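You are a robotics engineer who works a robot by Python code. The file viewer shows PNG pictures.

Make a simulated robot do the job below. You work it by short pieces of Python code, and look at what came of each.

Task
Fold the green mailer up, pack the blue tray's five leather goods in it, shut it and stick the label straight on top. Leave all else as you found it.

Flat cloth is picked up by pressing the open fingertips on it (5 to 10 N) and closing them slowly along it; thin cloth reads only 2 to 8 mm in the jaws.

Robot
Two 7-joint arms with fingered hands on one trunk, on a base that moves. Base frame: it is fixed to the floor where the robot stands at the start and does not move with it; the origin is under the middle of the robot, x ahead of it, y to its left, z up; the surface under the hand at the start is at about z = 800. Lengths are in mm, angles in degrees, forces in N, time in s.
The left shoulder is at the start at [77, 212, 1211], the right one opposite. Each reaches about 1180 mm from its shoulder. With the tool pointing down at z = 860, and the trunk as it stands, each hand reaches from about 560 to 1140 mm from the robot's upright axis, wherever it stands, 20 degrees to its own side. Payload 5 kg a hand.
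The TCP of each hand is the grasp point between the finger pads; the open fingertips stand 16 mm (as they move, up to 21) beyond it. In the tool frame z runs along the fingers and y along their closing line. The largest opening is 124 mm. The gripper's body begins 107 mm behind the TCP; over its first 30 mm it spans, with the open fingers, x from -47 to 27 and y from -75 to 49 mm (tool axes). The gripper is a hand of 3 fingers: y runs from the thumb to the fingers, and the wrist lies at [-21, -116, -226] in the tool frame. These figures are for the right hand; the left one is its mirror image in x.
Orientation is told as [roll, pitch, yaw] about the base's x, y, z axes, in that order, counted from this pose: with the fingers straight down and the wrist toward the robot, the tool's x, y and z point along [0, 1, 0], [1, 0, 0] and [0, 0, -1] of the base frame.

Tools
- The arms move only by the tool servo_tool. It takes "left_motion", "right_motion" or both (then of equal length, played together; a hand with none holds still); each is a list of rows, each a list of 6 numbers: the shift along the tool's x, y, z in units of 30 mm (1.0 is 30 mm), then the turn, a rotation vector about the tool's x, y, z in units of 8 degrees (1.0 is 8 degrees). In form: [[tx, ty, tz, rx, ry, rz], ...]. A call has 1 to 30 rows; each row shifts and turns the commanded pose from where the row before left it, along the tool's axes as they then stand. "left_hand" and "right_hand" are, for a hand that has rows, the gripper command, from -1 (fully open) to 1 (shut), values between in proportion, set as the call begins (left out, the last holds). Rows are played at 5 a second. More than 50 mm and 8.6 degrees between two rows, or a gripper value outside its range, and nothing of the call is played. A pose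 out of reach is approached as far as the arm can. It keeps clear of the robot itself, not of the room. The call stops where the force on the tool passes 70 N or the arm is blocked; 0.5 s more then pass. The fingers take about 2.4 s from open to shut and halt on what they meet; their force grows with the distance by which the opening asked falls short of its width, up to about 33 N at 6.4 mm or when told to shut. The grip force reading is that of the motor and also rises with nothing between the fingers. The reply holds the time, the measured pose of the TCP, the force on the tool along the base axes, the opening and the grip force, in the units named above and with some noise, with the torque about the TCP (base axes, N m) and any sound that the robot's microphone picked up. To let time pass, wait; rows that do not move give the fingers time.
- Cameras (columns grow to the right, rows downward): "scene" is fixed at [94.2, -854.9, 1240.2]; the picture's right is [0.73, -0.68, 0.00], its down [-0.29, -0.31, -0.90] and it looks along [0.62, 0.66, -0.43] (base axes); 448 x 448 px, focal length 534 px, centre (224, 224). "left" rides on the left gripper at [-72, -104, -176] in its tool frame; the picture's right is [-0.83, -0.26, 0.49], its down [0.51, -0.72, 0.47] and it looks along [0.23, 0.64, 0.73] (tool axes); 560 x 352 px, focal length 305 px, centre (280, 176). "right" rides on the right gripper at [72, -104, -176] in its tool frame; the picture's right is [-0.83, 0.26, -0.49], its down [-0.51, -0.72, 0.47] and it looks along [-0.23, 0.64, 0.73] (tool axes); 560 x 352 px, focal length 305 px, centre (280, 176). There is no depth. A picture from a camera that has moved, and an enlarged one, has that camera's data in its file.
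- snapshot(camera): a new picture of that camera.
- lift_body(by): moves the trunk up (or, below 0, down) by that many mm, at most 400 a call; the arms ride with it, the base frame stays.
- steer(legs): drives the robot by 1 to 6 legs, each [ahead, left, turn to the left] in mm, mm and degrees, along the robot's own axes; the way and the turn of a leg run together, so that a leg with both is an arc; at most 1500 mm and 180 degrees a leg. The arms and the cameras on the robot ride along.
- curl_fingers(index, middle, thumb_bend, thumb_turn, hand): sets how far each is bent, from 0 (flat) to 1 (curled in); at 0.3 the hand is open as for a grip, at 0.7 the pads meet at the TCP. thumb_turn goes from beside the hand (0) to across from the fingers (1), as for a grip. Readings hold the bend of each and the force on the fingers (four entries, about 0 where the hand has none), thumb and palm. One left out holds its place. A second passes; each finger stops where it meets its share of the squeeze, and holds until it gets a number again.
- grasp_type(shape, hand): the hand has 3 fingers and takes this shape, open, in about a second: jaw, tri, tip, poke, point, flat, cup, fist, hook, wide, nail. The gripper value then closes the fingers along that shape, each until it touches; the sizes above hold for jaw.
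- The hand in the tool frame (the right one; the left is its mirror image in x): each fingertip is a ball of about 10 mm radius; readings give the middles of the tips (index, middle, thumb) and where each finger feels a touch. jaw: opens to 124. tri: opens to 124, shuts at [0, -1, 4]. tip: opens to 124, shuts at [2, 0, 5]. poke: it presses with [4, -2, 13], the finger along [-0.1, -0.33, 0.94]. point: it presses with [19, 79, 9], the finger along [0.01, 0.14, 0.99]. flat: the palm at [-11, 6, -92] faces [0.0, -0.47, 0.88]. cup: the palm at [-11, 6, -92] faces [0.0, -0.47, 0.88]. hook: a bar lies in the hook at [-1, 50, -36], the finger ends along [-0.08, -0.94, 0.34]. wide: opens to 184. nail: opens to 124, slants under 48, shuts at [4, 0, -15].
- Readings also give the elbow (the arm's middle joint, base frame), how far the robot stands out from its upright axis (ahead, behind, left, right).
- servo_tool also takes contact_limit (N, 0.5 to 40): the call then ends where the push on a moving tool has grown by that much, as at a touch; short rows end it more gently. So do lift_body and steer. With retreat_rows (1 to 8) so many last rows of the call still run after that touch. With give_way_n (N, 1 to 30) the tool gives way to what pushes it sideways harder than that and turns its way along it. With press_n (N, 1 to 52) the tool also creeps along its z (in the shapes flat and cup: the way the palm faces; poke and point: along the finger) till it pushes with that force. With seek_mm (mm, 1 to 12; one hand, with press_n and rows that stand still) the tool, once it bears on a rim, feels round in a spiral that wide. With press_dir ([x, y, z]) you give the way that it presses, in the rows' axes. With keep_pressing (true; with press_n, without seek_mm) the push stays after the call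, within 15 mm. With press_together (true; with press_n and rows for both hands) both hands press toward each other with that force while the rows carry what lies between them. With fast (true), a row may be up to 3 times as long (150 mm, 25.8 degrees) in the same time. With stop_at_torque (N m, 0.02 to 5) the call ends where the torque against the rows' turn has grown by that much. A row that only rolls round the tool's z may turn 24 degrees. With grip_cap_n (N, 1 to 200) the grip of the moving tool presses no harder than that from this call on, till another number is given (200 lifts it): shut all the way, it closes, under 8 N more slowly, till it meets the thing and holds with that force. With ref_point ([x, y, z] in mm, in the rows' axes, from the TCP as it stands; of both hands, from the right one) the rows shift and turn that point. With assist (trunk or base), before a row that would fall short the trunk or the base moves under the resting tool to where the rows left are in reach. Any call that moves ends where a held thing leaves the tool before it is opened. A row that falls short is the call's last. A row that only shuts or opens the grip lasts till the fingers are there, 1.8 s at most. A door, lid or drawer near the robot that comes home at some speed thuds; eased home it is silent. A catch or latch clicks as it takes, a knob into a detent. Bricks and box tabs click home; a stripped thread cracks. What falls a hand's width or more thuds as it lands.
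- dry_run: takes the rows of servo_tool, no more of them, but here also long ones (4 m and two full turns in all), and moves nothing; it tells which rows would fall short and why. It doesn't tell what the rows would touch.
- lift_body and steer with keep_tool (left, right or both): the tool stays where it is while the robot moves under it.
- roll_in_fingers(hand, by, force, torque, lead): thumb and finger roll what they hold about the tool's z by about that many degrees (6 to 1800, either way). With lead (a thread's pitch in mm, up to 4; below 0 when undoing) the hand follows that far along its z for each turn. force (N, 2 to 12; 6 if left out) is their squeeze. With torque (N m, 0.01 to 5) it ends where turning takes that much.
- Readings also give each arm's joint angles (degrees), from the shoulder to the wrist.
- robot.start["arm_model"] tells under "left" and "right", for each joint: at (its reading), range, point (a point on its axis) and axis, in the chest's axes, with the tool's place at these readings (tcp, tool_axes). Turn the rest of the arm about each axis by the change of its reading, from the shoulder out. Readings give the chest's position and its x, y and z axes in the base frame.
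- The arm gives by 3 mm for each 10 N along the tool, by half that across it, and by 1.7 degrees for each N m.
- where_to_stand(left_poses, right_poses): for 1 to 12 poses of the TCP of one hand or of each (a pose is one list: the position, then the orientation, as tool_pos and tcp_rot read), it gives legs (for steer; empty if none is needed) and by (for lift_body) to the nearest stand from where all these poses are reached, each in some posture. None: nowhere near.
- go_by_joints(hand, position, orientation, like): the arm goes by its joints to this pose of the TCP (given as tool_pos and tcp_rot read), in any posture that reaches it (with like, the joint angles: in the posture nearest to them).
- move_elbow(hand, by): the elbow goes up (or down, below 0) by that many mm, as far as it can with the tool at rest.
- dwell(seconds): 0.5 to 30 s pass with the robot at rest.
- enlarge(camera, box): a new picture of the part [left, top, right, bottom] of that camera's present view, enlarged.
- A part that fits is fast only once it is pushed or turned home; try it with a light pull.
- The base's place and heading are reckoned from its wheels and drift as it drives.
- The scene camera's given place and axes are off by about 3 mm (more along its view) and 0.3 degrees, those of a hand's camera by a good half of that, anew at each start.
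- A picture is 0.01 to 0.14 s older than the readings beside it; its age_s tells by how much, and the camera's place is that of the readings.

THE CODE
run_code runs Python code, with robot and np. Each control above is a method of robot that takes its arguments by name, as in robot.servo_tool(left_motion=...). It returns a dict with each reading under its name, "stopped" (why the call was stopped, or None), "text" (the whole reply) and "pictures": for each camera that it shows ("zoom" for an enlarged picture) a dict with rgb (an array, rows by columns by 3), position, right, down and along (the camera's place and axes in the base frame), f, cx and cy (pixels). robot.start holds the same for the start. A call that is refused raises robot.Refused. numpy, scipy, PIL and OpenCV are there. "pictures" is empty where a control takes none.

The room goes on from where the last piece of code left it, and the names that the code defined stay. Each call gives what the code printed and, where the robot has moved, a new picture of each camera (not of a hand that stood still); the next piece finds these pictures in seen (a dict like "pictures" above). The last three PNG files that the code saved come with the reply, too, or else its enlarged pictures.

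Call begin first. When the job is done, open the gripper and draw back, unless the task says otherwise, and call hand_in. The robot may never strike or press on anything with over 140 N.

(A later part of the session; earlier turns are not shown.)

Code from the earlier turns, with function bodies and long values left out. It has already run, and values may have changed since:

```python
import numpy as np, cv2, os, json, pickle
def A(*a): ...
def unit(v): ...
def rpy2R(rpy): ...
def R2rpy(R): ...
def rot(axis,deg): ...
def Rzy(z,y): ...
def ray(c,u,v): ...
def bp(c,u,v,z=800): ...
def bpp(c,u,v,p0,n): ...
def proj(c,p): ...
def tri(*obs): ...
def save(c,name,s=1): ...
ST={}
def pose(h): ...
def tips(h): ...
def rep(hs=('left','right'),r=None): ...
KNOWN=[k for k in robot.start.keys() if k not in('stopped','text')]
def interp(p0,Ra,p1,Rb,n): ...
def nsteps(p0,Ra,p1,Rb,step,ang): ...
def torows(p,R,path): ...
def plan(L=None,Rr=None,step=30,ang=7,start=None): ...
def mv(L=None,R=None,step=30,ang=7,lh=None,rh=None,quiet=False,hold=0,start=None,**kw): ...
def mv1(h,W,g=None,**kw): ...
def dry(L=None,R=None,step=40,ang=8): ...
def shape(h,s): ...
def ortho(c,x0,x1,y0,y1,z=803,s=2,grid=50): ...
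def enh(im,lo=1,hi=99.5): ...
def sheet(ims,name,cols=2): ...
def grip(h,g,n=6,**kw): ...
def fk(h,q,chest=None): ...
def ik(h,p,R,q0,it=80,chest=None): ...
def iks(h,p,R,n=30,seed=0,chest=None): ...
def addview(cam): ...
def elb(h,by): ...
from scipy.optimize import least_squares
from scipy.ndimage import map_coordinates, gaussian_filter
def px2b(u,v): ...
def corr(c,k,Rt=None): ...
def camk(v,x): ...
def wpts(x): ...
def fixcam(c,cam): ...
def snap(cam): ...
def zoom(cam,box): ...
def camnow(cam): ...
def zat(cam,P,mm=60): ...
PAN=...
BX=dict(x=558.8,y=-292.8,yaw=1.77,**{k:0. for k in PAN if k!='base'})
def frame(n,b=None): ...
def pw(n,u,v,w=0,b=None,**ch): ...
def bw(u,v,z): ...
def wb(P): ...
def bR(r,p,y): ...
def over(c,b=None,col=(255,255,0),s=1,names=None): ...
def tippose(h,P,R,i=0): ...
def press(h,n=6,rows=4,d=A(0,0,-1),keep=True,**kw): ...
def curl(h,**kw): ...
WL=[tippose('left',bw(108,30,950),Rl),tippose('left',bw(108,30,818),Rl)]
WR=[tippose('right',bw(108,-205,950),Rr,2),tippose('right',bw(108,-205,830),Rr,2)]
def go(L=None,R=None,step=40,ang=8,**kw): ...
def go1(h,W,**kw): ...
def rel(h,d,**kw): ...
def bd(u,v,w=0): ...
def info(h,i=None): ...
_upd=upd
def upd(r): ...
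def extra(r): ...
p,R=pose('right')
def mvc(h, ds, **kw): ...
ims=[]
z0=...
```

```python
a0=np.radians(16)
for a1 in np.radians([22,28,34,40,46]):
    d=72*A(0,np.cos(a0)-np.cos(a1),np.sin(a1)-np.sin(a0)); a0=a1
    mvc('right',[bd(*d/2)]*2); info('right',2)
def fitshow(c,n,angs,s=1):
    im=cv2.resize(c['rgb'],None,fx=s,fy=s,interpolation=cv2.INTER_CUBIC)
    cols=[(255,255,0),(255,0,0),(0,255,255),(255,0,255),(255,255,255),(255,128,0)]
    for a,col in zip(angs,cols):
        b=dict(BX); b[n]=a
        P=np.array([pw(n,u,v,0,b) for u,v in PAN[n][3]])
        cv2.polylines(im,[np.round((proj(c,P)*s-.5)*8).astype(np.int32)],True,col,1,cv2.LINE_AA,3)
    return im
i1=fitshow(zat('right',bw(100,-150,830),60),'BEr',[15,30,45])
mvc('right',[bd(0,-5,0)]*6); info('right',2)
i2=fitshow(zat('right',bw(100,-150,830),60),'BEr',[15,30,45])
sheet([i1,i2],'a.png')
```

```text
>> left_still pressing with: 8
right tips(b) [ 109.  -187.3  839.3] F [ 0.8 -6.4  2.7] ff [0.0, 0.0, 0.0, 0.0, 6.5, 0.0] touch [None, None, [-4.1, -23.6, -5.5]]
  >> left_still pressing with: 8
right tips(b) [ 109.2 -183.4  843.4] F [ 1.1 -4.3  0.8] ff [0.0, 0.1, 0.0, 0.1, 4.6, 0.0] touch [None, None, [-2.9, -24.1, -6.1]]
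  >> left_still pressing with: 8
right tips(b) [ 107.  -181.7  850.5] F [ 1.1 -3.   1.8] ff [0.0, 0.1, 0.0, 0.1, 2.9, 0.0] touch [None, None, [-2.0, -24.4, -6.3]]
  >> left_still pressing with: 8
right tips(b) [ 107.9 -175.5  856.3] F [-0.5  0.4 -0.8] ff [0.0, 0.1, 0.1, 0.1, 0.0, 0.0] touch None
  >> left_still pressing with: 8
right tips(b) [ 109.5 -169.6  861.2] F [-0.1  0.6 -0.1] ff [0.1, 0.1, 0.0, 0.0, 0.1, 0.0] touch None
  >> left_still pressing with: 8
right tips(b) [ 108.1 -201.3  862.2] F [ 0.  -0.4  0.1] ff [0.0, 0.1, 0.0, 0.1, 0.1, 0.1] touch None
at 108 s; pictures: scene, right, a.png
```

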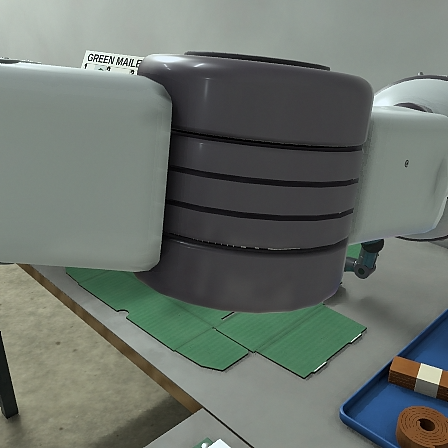

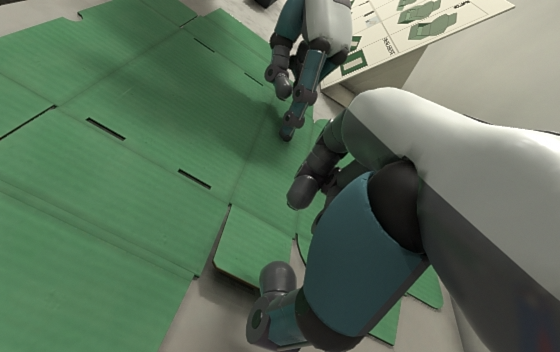

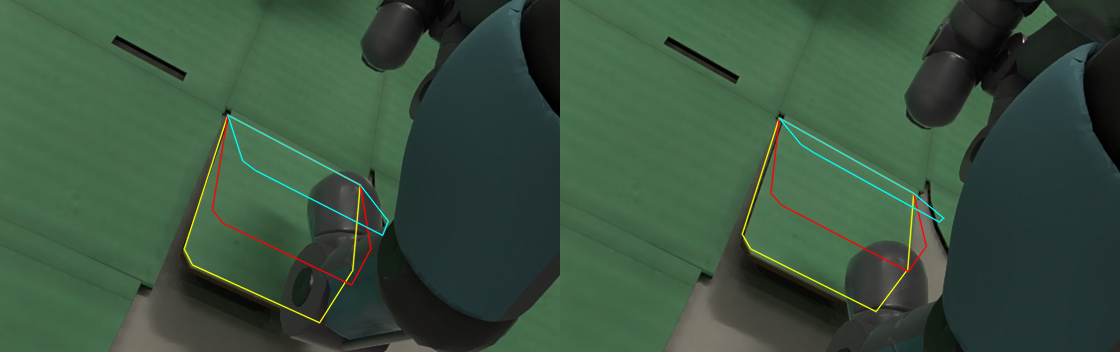

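```python
BX['BEr']=14
p,R=pose('left'); q,Q=pose('right')
mv(L=(p+A(-60,0,110),R),R=(q+A(-60,0,80),Q))
r=upd(robot.steer(legs=[[80,0,0]])); extra(r); rep(); print(ST['robot x, y, heading'])
cl=snap('left'); cr=snap('right')
sheet([over(cl,s=1.5),over(cr,s=1.5)],'a.png',cols=1)
```

```text
left p [ 567.5 -193.7  913.4] rpy [  0.2  -0.1 -48.3] F [-0.1  0.5  0.9] gap 119.1 ff [0.0, 0.0, 0.0, 0.0, 0.0, 0.0]
right p [ 616.5 -455.5  930.4] rpy [ -0.3 -10.1  91.6] F [-0.5 -0.3  1.1] gap 43.2 ff [0.1, 0.1, 0.0, 0.0, 0.1, 0.0]
left p [ 647.6 -192.8  915.7] rpy [  0.1   0.  -48.3] F [-0.4  0.   1. ] gap 119.1 ff [0.0, 0.1, 0.0, 0.1, 0.0, 0.0]
right p [ 696.3 -453.9  932. ] rpy [ -0.3 -10.   91.6] F [-0.7  0.  -0.4] gap 43.2 ff [0.0, 0.1, 0.0, 0.0, 0.0, 0.1]
[-94.8, -170.6, -0.5]
at 111 s; pictures: scene, right, left, a.png
```

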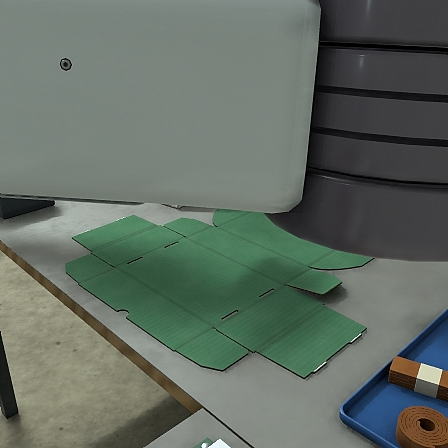

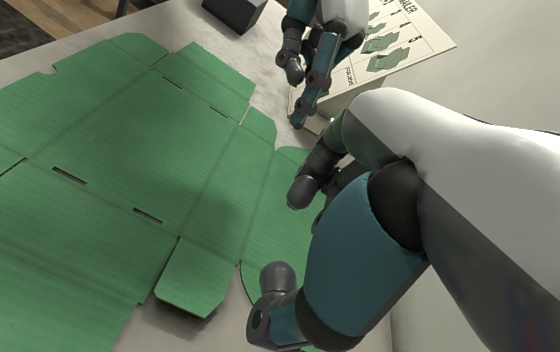

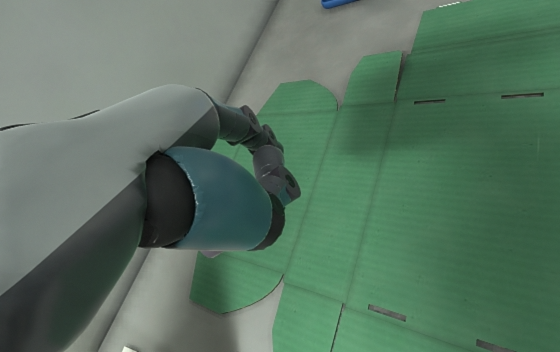

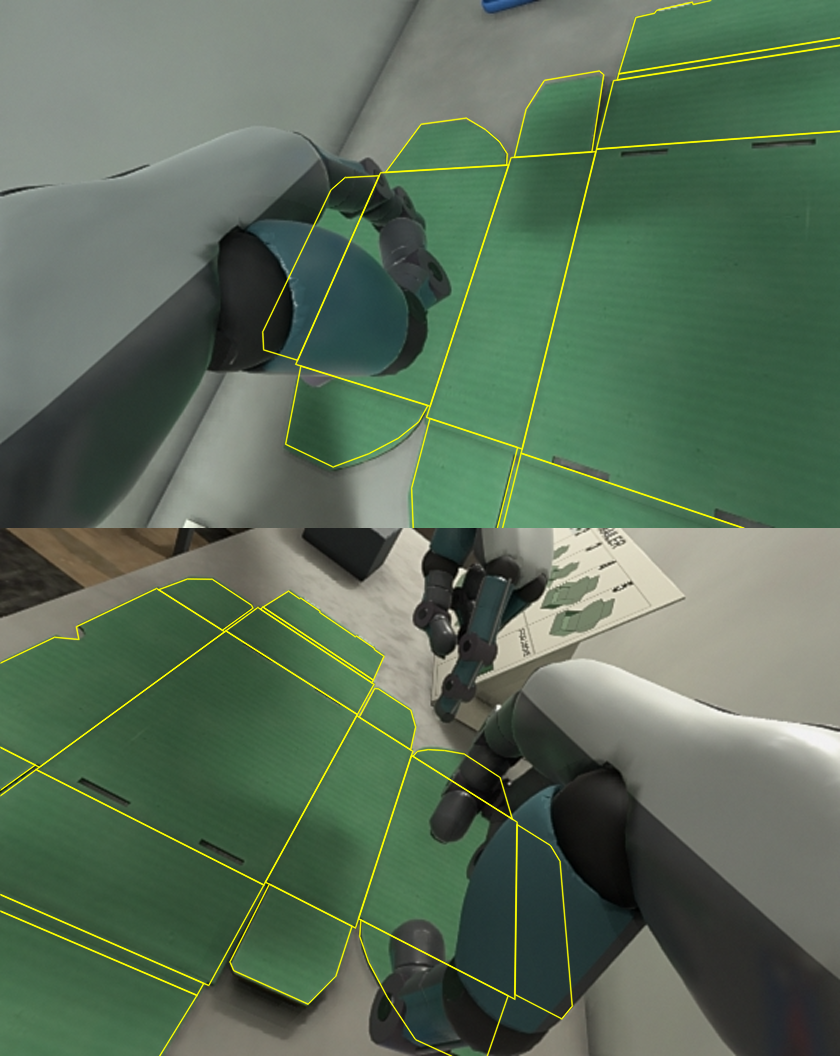

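```python
def extra(r):
    out=[l for l in r['text'].split('\n') if l.strip() and not any(l.startswith(k+':') for k in KNOWN) and 'joints allow' not in l and 'mean force' not in l and '_touch' not in l and 'still pressing' not in l]
    out=[l.replace('the force on the tool changed by as much as was asked; the commanded pose now lies on the row\'s line, as far along as the tool got','touch') for l in out]
    if out: print('  >>',' | '.join(out))
def hold(h,u,v,yaw,n=8,via=60,pitch=0):
    R=bR(0,pitch,yaw)
    go1(h,[tippose(h,bw(u,v,811+via),R),tippose(h,bw(u,v,817),R)])
    rel(h,[0,0,-10],step=2,contact_limit=2,quiet=True); press(h,n)
def nail_engage(h,out,i=2,F=5):
    # out: unit vector (base frame) from hinge to the free edge
    rel(h,[0,0,-14],step=2,contact_limit=2,quiet=True); info(h,i)
    p,R=pose(h)
    for k in range(14):
        r=rel(h,-out*1.5,step=1,quiet=True,press_n=2,press_dir=list(R.T@A(0,0,-1)))
        f=np.array(ST[h+'_ft_force'])@out; ff=ST[h+'_finger forces'][4 if i==2 else i]
        if f>F-1 and ff>F+0.5: break
    info(h,i)
def nail_arc(h,out,rad,angs,i=2,F=5,a0=0):
    a0=np.radians(a0); up=A(0,0,1)
    for a1 in np.radians(angs):
        e0=out*np.cos(a0)+up*np.sin(a0); e1=out*np.cos(a1)+up*np.sin(a1)
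        ff=ST[h+'_finger forces'][4 if i==2 else i]
        if ff<0.5: print('lost contact'); return False
        dr=np.clip((ff-F)/2.5,-1.5,1.5) if a0>0 else 0
        d=rad*(e1-e0)+dr*e1; a0=a1
        mvc(h,[d/2]*2); print(round(np.degrees(a1)),end=' '); info(h,i)
    return True
hold('left',235,-10,-30)
Rr=bR(0,-10,90)
go(R=[tippose('right',bw(235,-184,880),Rr,2),tippose('right',bw(235,-184,820),Rr,2)])
out=bd(0,-1)
nail_engage('right',out)
nail_arc('right',out,63,[5,11,17,23,29,34,39,44])
save(fitshow(zat('right',bw(235,-140,830),70),'Dr',[15,30,45]),'a.png')
```

```text
left p [ 734.6 -242.9  818.7] rpy [ -0.1   0.  -28.2] F [-0.6 -0.1  1.3] gap 119.1 ff [0.0, 0.1, 0.1, 0.0, 0.0, 0.1]
  >> stopped in row 5 (left hand): touch
left p [ 734.9 -242.5  809.2] rpy [ -0.2  -0.8 -28.2] F [-1.5  1.7  6.6] gap 119.1 ff [6.7, 0.1, 0.0, 0.0, 0.0, 0.1]
right p [ 803.2 -435.4  810.4] rpy [ 0.1 -9.9 91.5] F [ 0.1 -0.2 -0.1] gap 43.2 ff [0.1, 0.1, 0.1, 0.0, 0.1, 0.0]
  >> stopped in row 7 (right hand): touch
right tips(b) [ 238.  -181.4  810. ] F [1.2 0.1 1.6] ff [0.1, 0.0, 0.1, 0.0, 1.5, 0.0] touch [None, None, [3.8, -33.9, -6.5]]
right tips(b) [ 237.2 -174.1  810.5] F [ 0.5 -6.8  0.8] ff [0.0, 0.1, 0.0, 0.0, 6.2, 0.1] touch [None, None, [-2.3, -26.0, -4.9]]
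5 right tips(b) [ 236.8 -175.   814.4] F [-0.1 -5.6 -0.1] ff [0.0, 0.0, 0.1, 0.0, 6.6, 0.2] touch [None, None, [-2.2, -25.5, -5.2]]
11 right tips(b) [ 237.3 -173.6  819.9] F [ 0.2 -6.4 -1.3] ff [0.0, 0.1, 0.1, 0.0, 5.7, 0.0] touch [None, None, [-1.9, -25.0, -5.3]]
17 right tips(b) [ 237.8 -171.   827.6] F [ 1.4 -4.5 -0.3] ff [0.0, 0.0, 0.0, 0.0, 4.4, 0.0] touch [None, None, [-3.8, -25.4, -6.4]]
23 right tips(b) [ 237.2 -163.6  837.6] F [0.9 0.7 0.4] ff [0.0, 0.0, 0.0, 0.0, 0.0, 0.1] touch None
lost contact
at 130 s; pictures: scene, right, left, a.png
```

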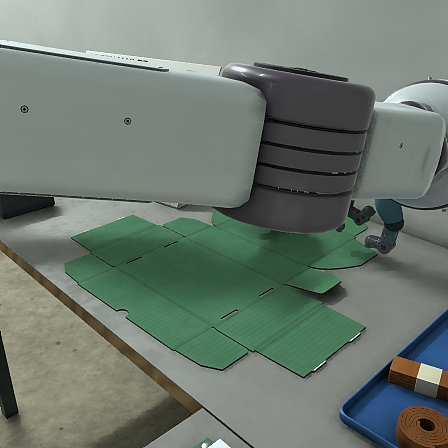

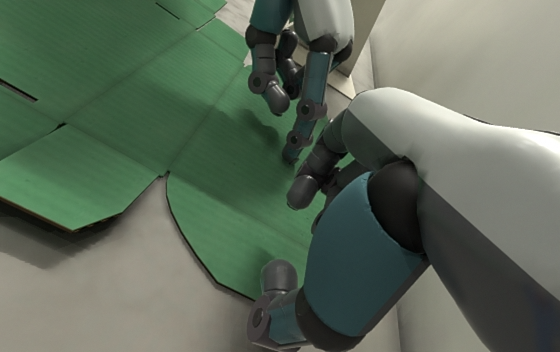

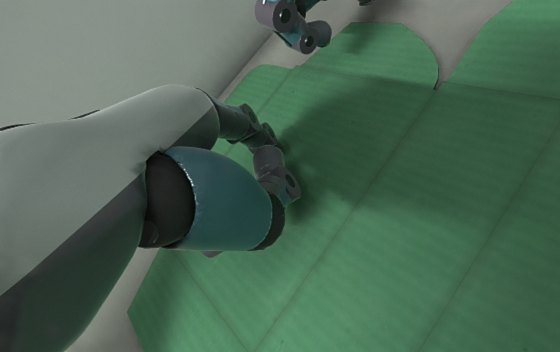

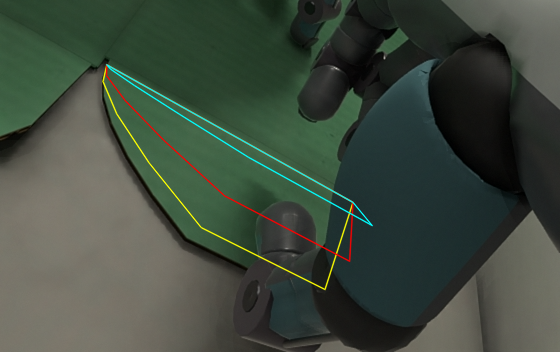

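```python
go(R=[tippose('right',bw(237,-200,840),Rr,2)])
cs=zat('scene',bw(215,-160,805),50); cr=zat('right',bw(200,-150,805),50)
sheet([cs,fitshow(cs,'Dr',[0,10]),fitshow(cr,'Dr',[0,10]),over(snap('scene'))],'a.png')
```

```text
right p [ 803.7 -451.8  827. ] rpy [ 0.3 -9.5 91.6] F [ 0.5 -0.1 -0.1] gap 43.4 ff [0.1, 0.0, 0.1, 0.0, 0.1, 0.0]
at 132 s; pictures: scene, right, a.png
```

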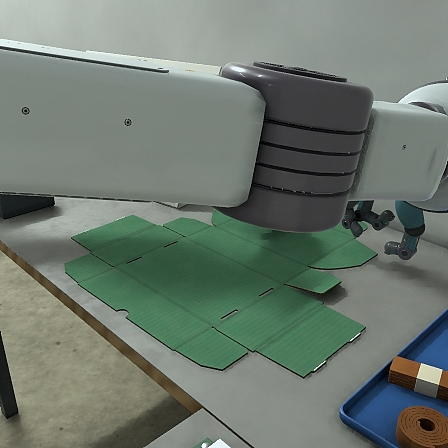

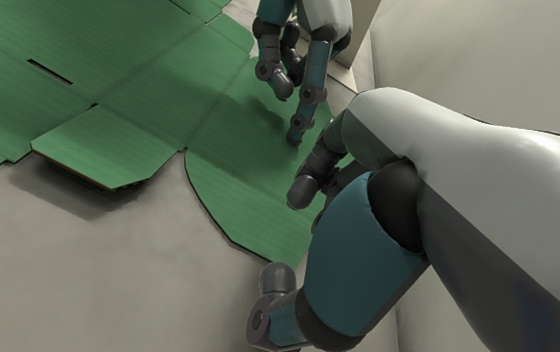

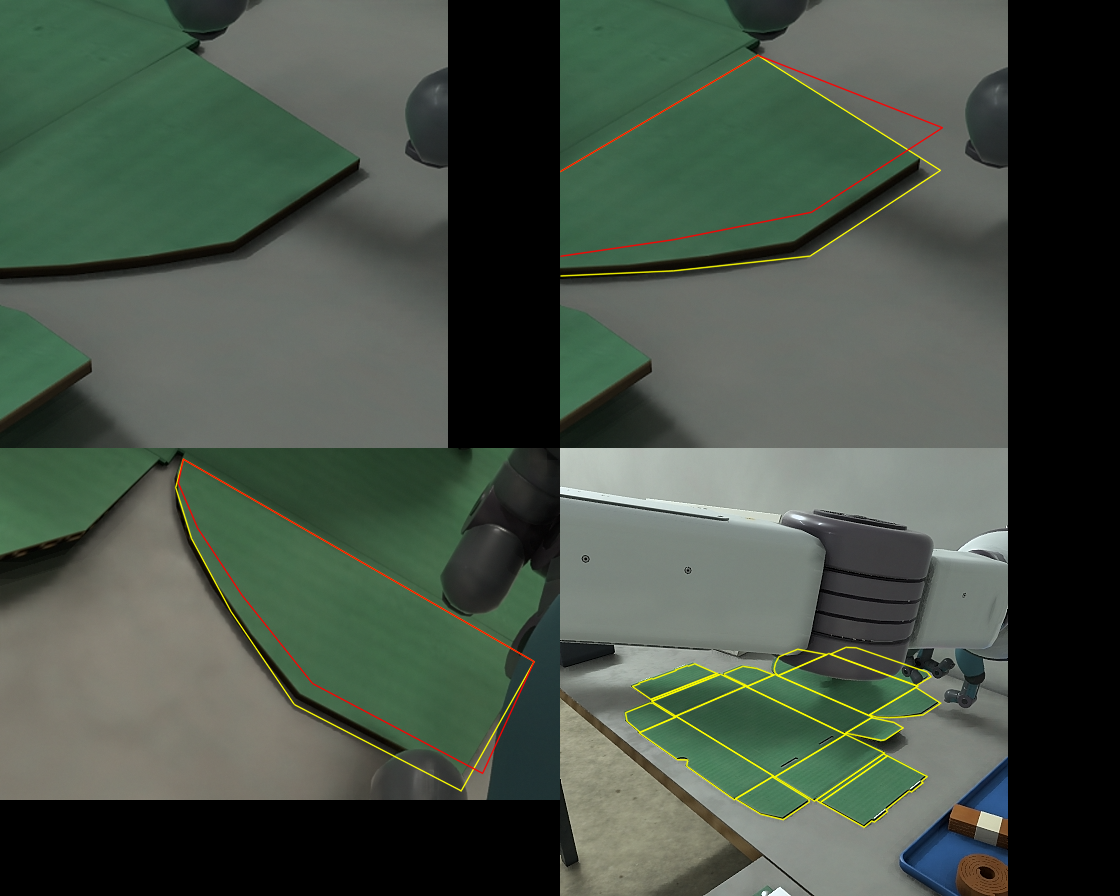

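```python
def edgepts(names,step=5):
    out=[]
    for n in names:
        P=np.array(PAN[n][3],float); cen=P.mean(0)
        for a,b in zip(P,np.roll(P,-1,0)):
            L=np.linalg.norm(b-a)
            if L<12: continue
            d=(b-a)/L; nn=A(-d[1],d[0]); nn*=np.sign(nn@((a+b)/2-cen))
            for t in np.arange(4,L-3,step): out.append((n,a+d*t,nn))
    return out
def fit(cams,keys=('x','y','yaw'),names=None,rngs=(8,4,2.5),apply=True,w=1.2):
    E=edgepts(names or list(PAN)); nm=np.array([e[0] for e in E]); Pl=np.array([[*e[1],w] for e in E]); Nl=np.array([[*e[2],0] for e in E])
    def W(b):
        P=np.zeros((len(E),3)); N=P.copy()
        for n in set(nm):
            R,t=frame(n,b); m=nm==n; P[m]=Pl[m]@R.T+t; N[m]=Nl[m]@R.T
        return P,N
    b=dict(BX); G=[]
    for c in cams:
        f=c['rgb'].astype(float); G.append((gaussian_filter(f[...,1]-f[...,0],0.7),gaussian_filter(f[...,1]-f[...,2],0.7),gaussian_filter(f.mean(2),0.7)))
    for rng in rngs:
        P,N=W(b); obs=[]
        for j,c in enumerate(cams):
            ts=np.arange(-rng,rng+.01,0.25); uv=proj(c,P[:,None,:]+N[:,None,:]*ts[None,:,None]); H,Wd=c['rgb'].shape[:2]
            ok=(uv[...,0].min(1)>3)&(uv[...,0].max(1)<Wd-3)&(uv[...,1].min(1)>3)&(uv[...,1].max(1)<H-3)&((P-c['position'])@c['along']>20)
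            g,gb,br=[map_coordinates(I,[uv[...,1]-.5,uv[...,0]-.5],order=1) for I in G[j]]
            o=[]
            for i in np.where(ok)[0]:
                gi,g0=g[i,:3].mean(),g[i,-3:].mean()
                if gi<14 or g0>min(10,gi*.4) or gb[i,:3].mean()<7 or br[i,-3:].mean()<55: continue
                hh=(gi+g0)/2; k=np.where(g[i]<hh)[0][0]
                if k==0: continue
                fr=(g[i,k-1]-hh)/(g[i,k-1]-g[i,k]); q=uv[i,k-1]*(1-fr)+uv[i,k]*fr
                T=np.cross(N[i],frame(nm[i],b)[0][:,2]); t2=unit(proj(c,P[i]+T)-proj(c,P[i])); o.append((i,*q,-t2[1],t2[0],((P[i]-c['position'])@c['along'])/c['f']))
            obs.append(np.array(o).reshape(-1,6))
        x0=np.array([b[k] for k in keys],float)
        def res(x):
            P,N=W(dict(b,**dict(zip(keys,x))))
            return np.r_[np.concatenate([((proj(c,P[o[:,0].astype(int)])-o[:,1:3])*o[:,3:5]).sum(1)*o[:,5] for c,o in zip(cams,obs)]),(x-x0)*0.02]
        s=least_squares(res,x0,loss='cauchy',f_scale=0.7); b.update(zip(keys,s.x))
    print('fit',{k:round(float(b[k]),1) for k in keys},'n',[len(o) for o in obs],'med',round(float(np.median(np.abs(s.fun))),2))
    if apply: BX.update(b)
    return b
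fit([snap('scene'),snap('right'),snap('left')],keys=('x','y','yaw','BEr','Dr'))
press('left',16)
go(R=[tippose('right',bw(235,-183,820),Rr,2)])
nail_engage('right',out,F=9)
def arcds(out,rad,angs,a0=0,shrink=0):
    up=A(0,0,1); P=[]
    for a in [a0]+list(angs):
        P.append((rad-shrink*(a-a0)/(angs[-1]-a0))*(out*np.cos(np.radians(a))+up*np.sin(np.radians(a))))
    return list(np.diff(P,axis=0))
mvc('right',arcds(out,63,[6,14,22,30,38,45],shrink=2)); info('right',2)
save(fitshow(zat('right',bw(235,-140,830),70),'Dr',[15,30,45]),'a.png')
```

```text
fit {'x': 558.2, 'y': -289.2, 'yaw': 2.0, 'BEr': 9.0, 'Dr': -0.9} n [95, 43, 65] med 0.38
left p [ 734.9 -240.9  806.2] rpy [ -0.4  -2.1 -28.1] F [-2.8  3.  12.8] gap 0.1 ff [13.9, 0.0, 0.1, 0.0, 0.1, 0.0]
right p [ 800.8 -429.5  808.7] rpy [  0.1 -10.2  91.7] F [ 0.   0.  -0.2] gap 43.4 ff [0.1, 0.1, 0.0, 0.1, 0.0, 0.1]
  >> stopped in row 6 (right hand): touch
right tips(b) [ 236.1 -185.1  810.8] F [0.  0.2 1.3] ff [0.0, 0.0, 0.1, 0.0, 0.7, 0.0] touch [None, None, [2.8, -35.1, -6.1]]
right tips(b) [ 235.6 -178.   809. ] F [  0.7 -10.    1.6] ff [0.1, 0.1, 0.0, 0.0, 10.9, 0.1] touch [None, None, [-1.2, -26.9, -6.1]]
right tips(b) [ 236.3 -154.5  859.6] F [-1.2 -9.   8.8] ff [0.0, 0.0, 0.1, 0.1, 11.5, 0.0] touch [None, None, [-2.8, -22.6, -6.8]]
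at 145 s; pictures: scene, right, left, a.png
```

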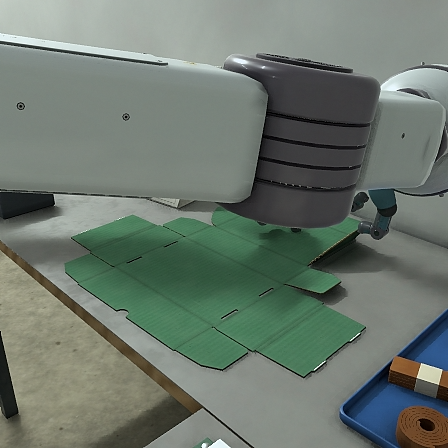

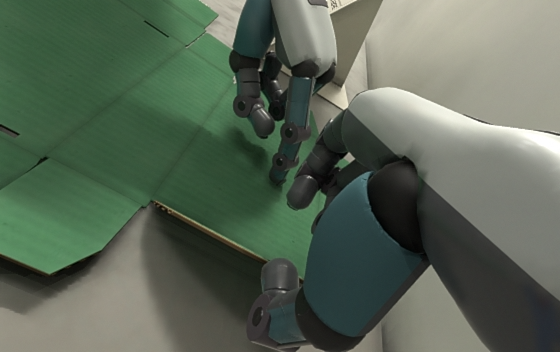

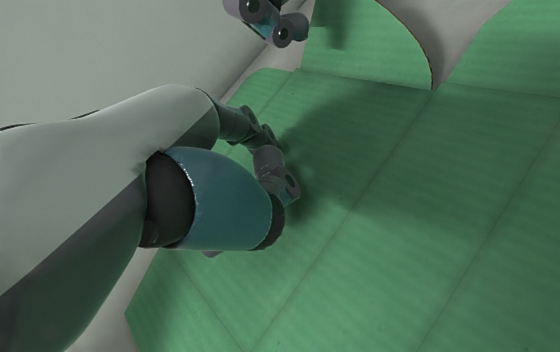

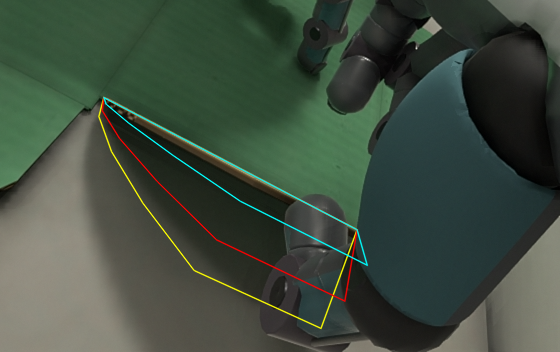

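```python
mvc('right',[bd(0,-2,3)]*2+[bd(0,-8,4)]*4); info('right',2)
BX['Dr']=25
for i in range(2):
    fit([snap('scene'),snap('right'),snap('left')],keys=('x','y','yaw','BEr','Dr'),rngs=(10,6,3))
    print(ST['time_s'])
    if i==0: upd(robot.dwell(seconds=10))
sheet([over(zat('scene',bw(190,-150,810),90)),over(zat('right',bw(180,-150,810),90)),over(zat('left',bw(180,-150,810),90))],'a.png')
```

```text
right tips(b) [ 235.  -189.3  876.5] F [-0.5  0.2 -0.6] ff [0.0, 0.0, 0.0, 0.0, 0.0, 0.0] touch None
fit {'x': 559.0, 'y': -289.1, 'yaw': 2.0, 'BEr': 10.0, 'Dr': 24.8} n [104, 47, 60] med 0.18
147.1
fit {'x': 558.8, 'y': -288.6, 'yaw': 2.1, 'BEr': 7.4, 'Dr': 24.4} n [113, 53, 66] med 0.32
157.1
at 157 s; pictures: scene, right, left, a.png
```

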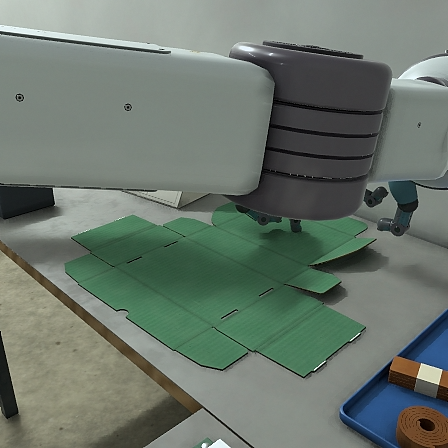

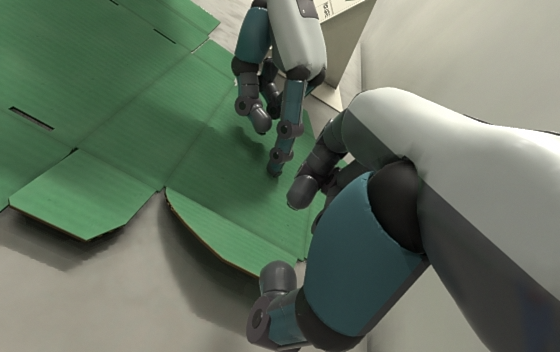

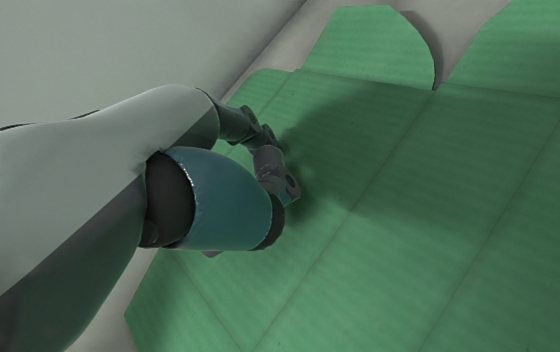

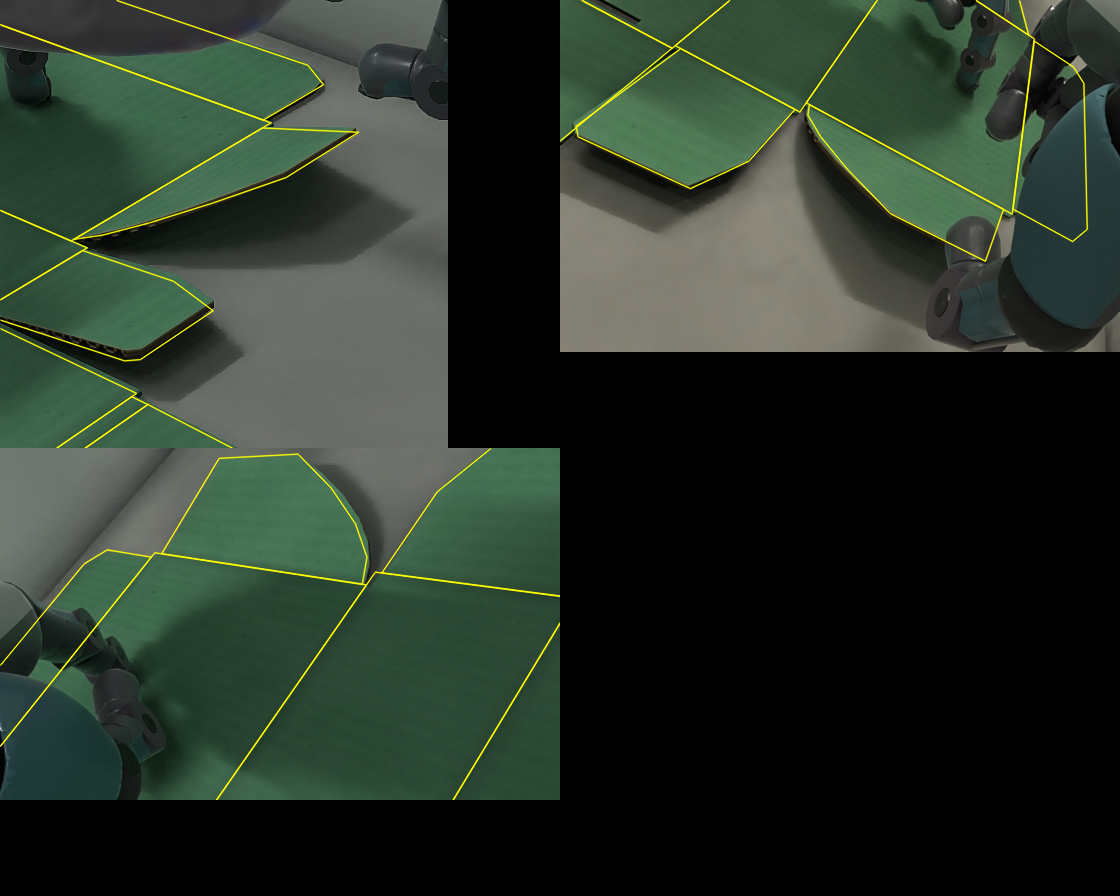

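```python
BX['BEr']=11
rel('left',[0,0,50],quiet=True); rel('right',[0,0,30],quiet=True)
Rr=bR(0,-10,90)
go(R=[tippose('right',bw(0,-279,900),Rr,2)])
hold('left',0,-124,-85,n=14,pitch=-22)
info('left',0)
fit([snap('scene'),snap('right'),snap('left')])
go(R=[tippose('right',bw(0,-279,820),Rr,2)])
out=bd(0,-1)
nail_engage('right',out,F=8)
mvc('right',arcds(out,70.5,[6,14,22,30,38,46,54,62,68],shrink=2)); info('right',2)
b=dict(BX,Mr=34,Ir=34)
sheet([over(zat('scene',bw(0,-200,830),110),b),over(snap('right'),b),over(snap('left'),b)],'a.png')
```

```text
right p [ 569.2 -532.6  889.1] rpy [  0.1 -10.1  92.2] F [ 0.4  0.2 -0.7] gap 42.8 ff [0.0, 0.1, 0.1, 0.1, 0.0, 0.0]
left p [ 573.7 -338.6  788.9] rpy [  0.2 -21.9 -82.9] F [ 0.4 -0.2 -1. ] gap 119.0 ff [0.0, 0.0, 0.1, 0.1, 0.1, 0.0]
  >> stopped in row 5 (left hand): touch
left p [ 573.8 -336.7  779.4] rpy [ -0.1 -22.6 -82.9] F [-1.   2.  11.8] gap 0.0 ff [5.7, 0.1, 0.0, 0.0, 6.0, 0.0]
left tips(b) [   2.6 -122.7  810. ] F [-1.   2.  11.8] ff [5.7, 0.1, 0.0, 0.0, 6.0, 0.0] touch [[-18.5, 77.0, 6.4], None, [-21.7, 6.9, -23.3]]
fit {'x': 558.0, 'y': -289.6, 'yaw': 2.2} n [0, 124, 51] med 0.22
right p [ 571.8 -535.   812. ] rpy [  0.1 -10.1  92.2] F [-0.2  0.6  0. ] gap 42.8 ff [0.1, 0.0, 0.0, 0.0, 0.0, 0.0]
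  >> stopped in row 7 (right hand): touch
right tips(b) [  -0.1 -280.1  811.2] F [0.8 0.5 1. ] ff [0.1, 0.1, 0.1, 0.0, 1.6, 0.0] touch [None, None, [3.2, -34.2, -5.9]]
right tips(b) [   1.2 -273.3  810.3] F [ 0.1 -9.2  2.2] ff [0.1, 0.0, 0.0, 0.0, 11.4, 0.0] touch [None, None, [-0.6, -27.8, -4.9]]
right tips(b) [  -0.4 -224.4  877.7] F [-2.3 -3.9  7.7] ff [0.0, 0.1, 0.0, 0.1, 8.2, 0.0] touch [None, None, [-3.5, -22.9, -7.3]]
at 181 s; pictures: scene, right, left, a.png
```

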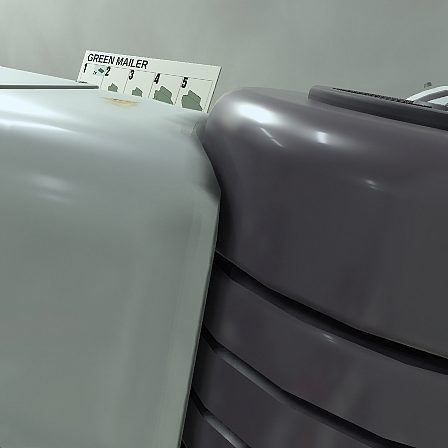

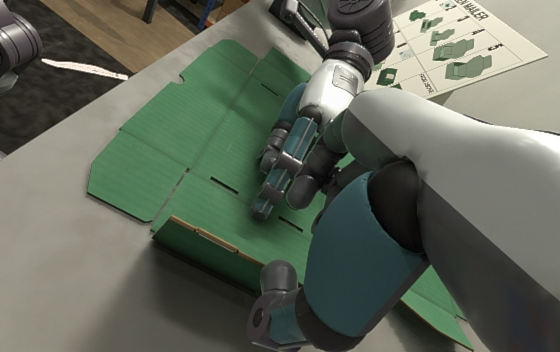

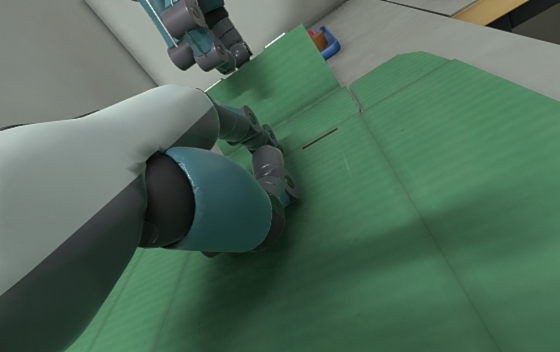

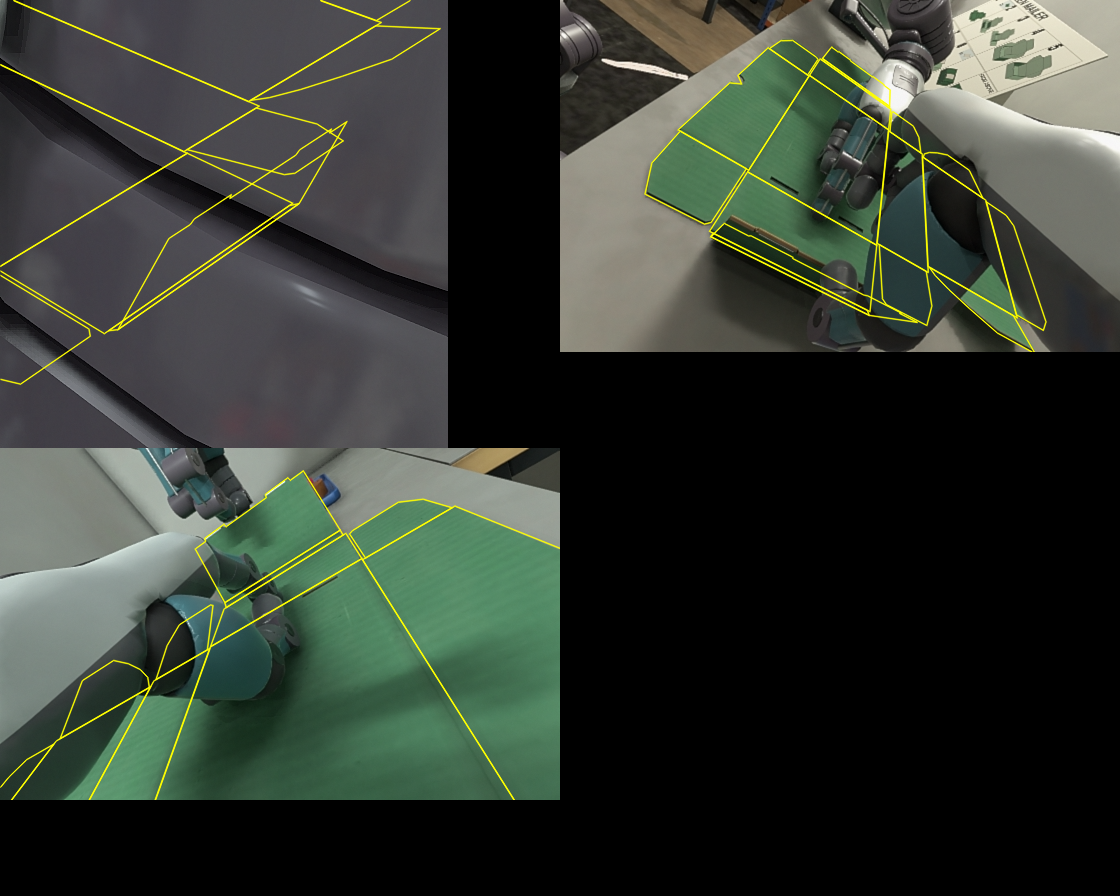

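```python
mvc('right',[bd(0,-1,4)]*2+[bd(0,-10,4)]*4); info('right',2)
BX['Mr']=15;BX['Ir']=15
cr=snap('right'); cl=snap('left')
fit([cr,cl],keys=('x','y','yaw','Mr','Ir'),rngs=(14,8,4,3))
sheet([over(cr,s=1.5),over(cl,s=1.5)],'a.png',cols=1)
```

```text
right tips(b) [   1.2 -266.6  896.8] F [ 0.   0.1 -0.7] ff [0.0, 0.1, 0.0, 0.0, 0.0, 0.0] touch None
fit {'x': 558.5, 'y': -288.7, 'yaw': 2.1, 'Mr': 19.5, 'Ir': 7.4} n [129, 70] med 0.16
at 182 s; pictures: scene, right, a.png
```

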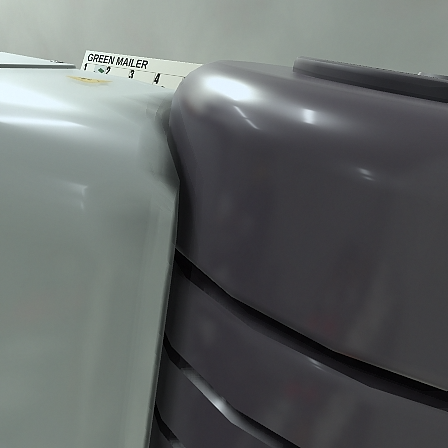

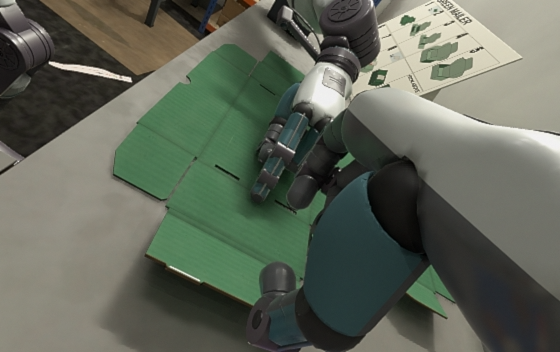

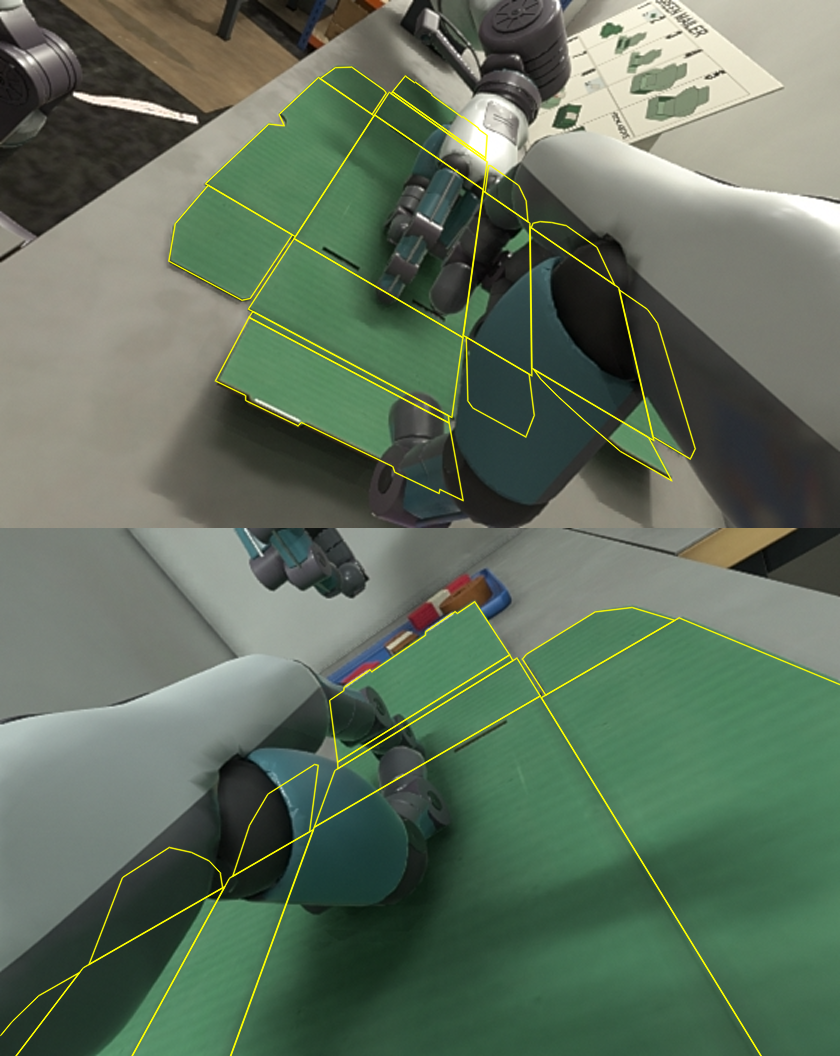

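```python
zs=zoom('right',[30,30,170,118])
p,R=pose('left'); mv(L=(p+A(0,30,110),R),quiet=True)
rel('right',[0,0,40],quiet=True)
shape('left','nail'); grip('left',0.3,n=8); shape('right','point')
print(ST['left_fingertips'],ST['right_fingertips'])
Rl=bR(0,-10,-90)
WL=[tippose('left',bw(-20,150,930),Rl,2),tippose('left',bw(0,279,900),Rl,2)]
dry(L=WL)
go(L=WL)
print(ST['left_elbow'])
Rr=bR(0,-22,85)
dry(R=[tippose('right',bw(0,124,900),Rr),tippose('right',bw(0,124,817),Rr)])
save(zs,'a.png')
```

```text
>> left_mean force: [-0.06, -0.01, -0.01] | right_mean force: [0.04, 0.23, 0.11]
[[-3.7, 32.8, -14.6], [12.8, -4.0, -57.5], [-2.6, -32.2, -16.7]] [[19.2, 83.4, -3.4], [-14.0, -9.3, -62.4], [24.1, 38.3, -31.6]]
every row is in reach
left fingertips at the last pose, as now bent (base frame): [[550.0, -74.0, 907.0], [565.0, -31.0, 942.0], [548.0, -11.0, 896.0]]
left p [552.2 -43.6 892.8] rpy [  0.3  -9.9 -87.9] F [ 0.1 -0.6  0. ] gap 42.5 ff [0.0, 0.0, 0.0, 0.0, 0.0, 0.0]
[249.4, 418.4, 1091.0]
every row is in reach
right fingertips at the last pose, as now bent (base frame): [[554.0, -165.0, 818.0], [581.0, -273.0, 851.0], [547.0, -214.0, 833.0]]
at 194 s; pictures: scene, right, left, a.png
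```

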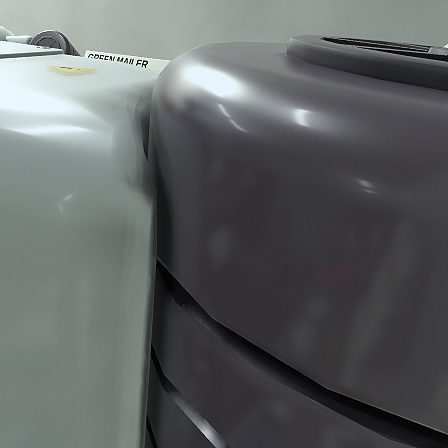

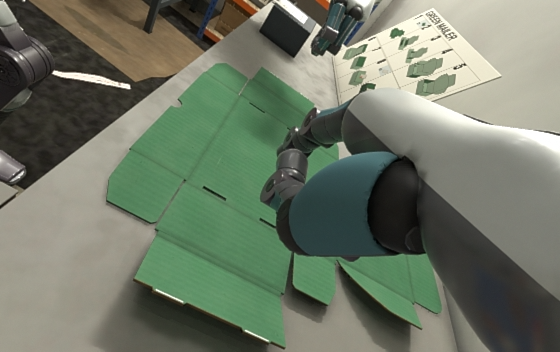

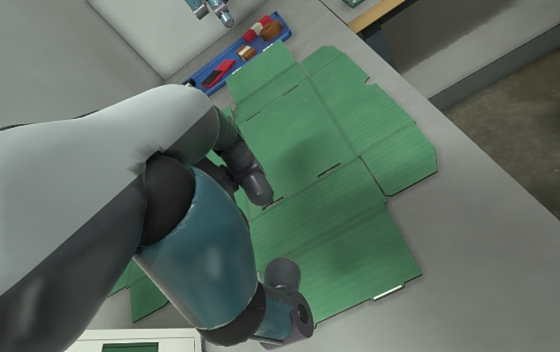

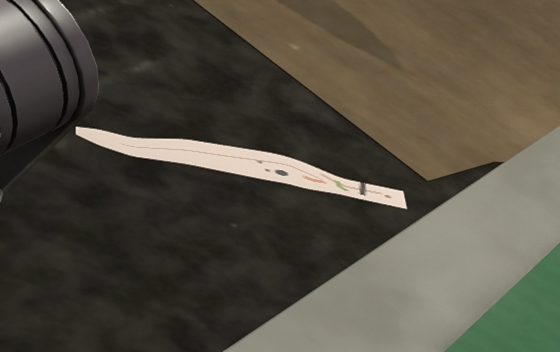

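```python
hold('right',0,124,85,n=14,pitch=-22,via=85)
info('right',0)
fit([snap('right'),snap('left')])
go(L=[tippose('left',bw(0,279,820),Rl,2)])
out=bd(0,1)
nail_engage('left',out,F=8)
mvc('left',arcds(out,70.5,[6,14,22,30,38,46,54,62,70,77],shrink=2)); info('left',2)
i1=snap('left')
mvc('left',[bd(0,1,4)]*2+[bd(0,10,4)]*4); info('left',2)
BX['Ml']=20;BX['Il']=12
cr=snap('right'); cl=snap('left')
fit([cr,cl],keys=('x','y','yaw','Ml','Il'),rngs=(14,8,4,3))
sheet([i1,over(cr),over(cl)],'a.png')
```

```text
right p [ 568.  -236.3  787.6] rpy [  0.1 -22.   87. ] F [0.3 0.7 0.2] gap 118.8 ff [0.0, 0.1, 0.0, 0.0, 0.0, 0.0]
  >> stopped in row 5 (right hand): touch
right p [ 568.8 -237.7  779.7] rpy [  0.4 -23.   86.9] F [ 0.7 -2.5 12.8] gap 0.0 ff [5.3, 0.0, 0.0, 0.0, 7.6, 0.0]
right tips(b) [  0.3 124.4 811.8] F [ 0.7 -2.5 12.8] ff [5.3, 0.0, 0.0, 0.0, 7.6, 0.0] touch [[19.2, 75.5, 5.4], None, [20.4, 7.4, -23.0]]
fit {'x': 558.1, 'y': -287.3, 'yaw': 1.9} n [48, 93] med 0.28
left p [552.2 -42.6 808.2] rpy [  0.  -10.1 -87.9] F [-0.2  0.2 -0.4] gap 42.5 ff [0.0, 0.1, 0.0, 0.1, 0.0, 0.1]
  >> stopped in row 6 (left hand): touch
left tips(b) [ -2.1 279.6 810.1] F [ 0.4 -0.3 -0.1] ff [0.0, 0.0, 0.1, 0.0, 0.7, 0.1] touch [None, None, [-2.8, -34.7, -6.3]]
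left tips(b) [ -1.  274.3 811.8] F [-0.1  8.9  1.1] ff [0.0, 0.1, 0.0, 0.0, 9.8, 0.0] touch [None, None, [0.5, -27.4, -4.5]]
left tips(b) [ -1.  212.1 880.2] F [0.3 1.9 5.7] ff [0.0, 0.0, 0.1, 0.0, 5.7, 0.0] touch [None, None, [3.1, -23.9, -6.3]]
left tips(b) [ -3.6 255.6 900.4] F [ 0.4  0.1 -0.2] ff [0.0, 0.0, 0.0, 0.0, 0.1, 0.0] touch None
fit {'x': 559.7, 'y': -287.6, 'yaw': 1.8, 'Ml': -6.7, 'Il': 45.1} n [70, 111] med 0.19
at 214 s; pictures: scene, right, left, a.png
```

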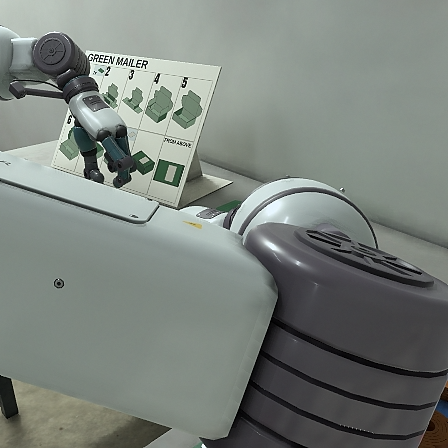

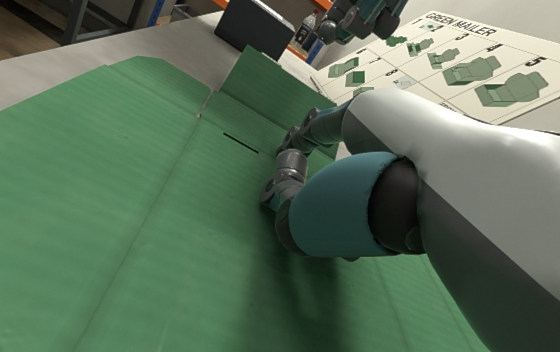

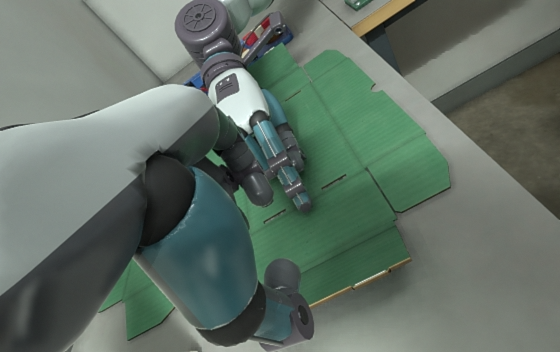

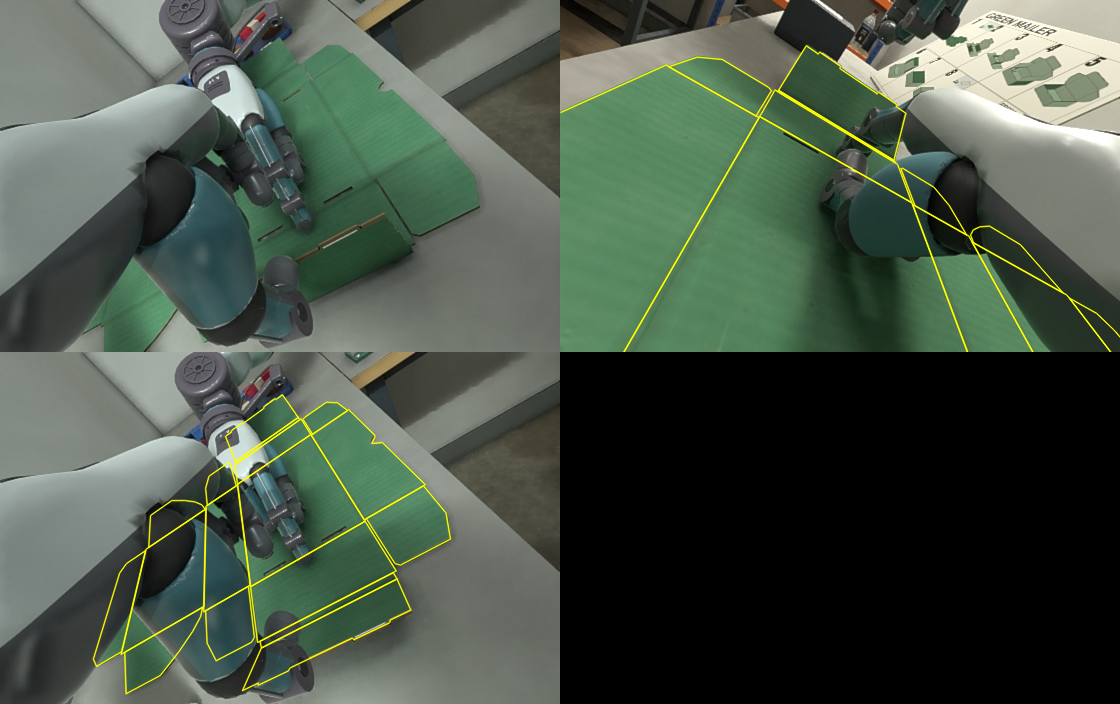

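```python
BX['Ml']=19;BX['Il']=19
Rl=bR(0,-10,0)
WL=[tippose('left',bw(-100,250,920),bR(0,-10,-50),2),tippose('left',bw(-170,92,900),Rl,2),tippose('left',bw(-161,92,820),Rl,2)]
dry(L=WL)
press('right',22)
go(L=WL)
print(ST['left_elbow'],ST['left_joint angles'])
fit([snap('right'),snap('left')])
info('left',2)
sheet([over(snap('left')),over(snap('right'))],'a.png')
```

```text
every row is in reach
left fingertips at the last pose, as now bent (base frame): [[462.0, -197.0, 830.0], [419.0, -182.0, 865.0], [398.0, -198.0, 820.0]]
right p [ 567.4 -238.5  778.1] rpy [  0.4 -23.3  86.9] F [-1.7 -5.1 20.9] gap 0.0 ff [7.6, 0.1, 0.1, 0.0, 13.1, 0.0]
left p [ 431.8 -197.8  811.4] rpy [-0.1 -9.9  1.7] F [ 0.2  0.2 -0.3] gap 43.3 ff [0.1, 0.1, 0.0, 0.0, 0.0, 0.0]
[306.8, 253.6, 927.5] [77.3, 31.3, -81.8, 135.2, 5.4, -105.8, 85.9]
fit {'x': 558.3, 'y': -288.4, 'yaw': 2.1} n [35, 24] med 0.08
left tips(b) [-158.9   92.3  821.3] F [ 0.2  0.2 -0.3] ff [0.1, 0.1, 0.0, 0.0, 0.0, 0.0] touch None
at 220 s; pictures: scene, right, left, a.png
```

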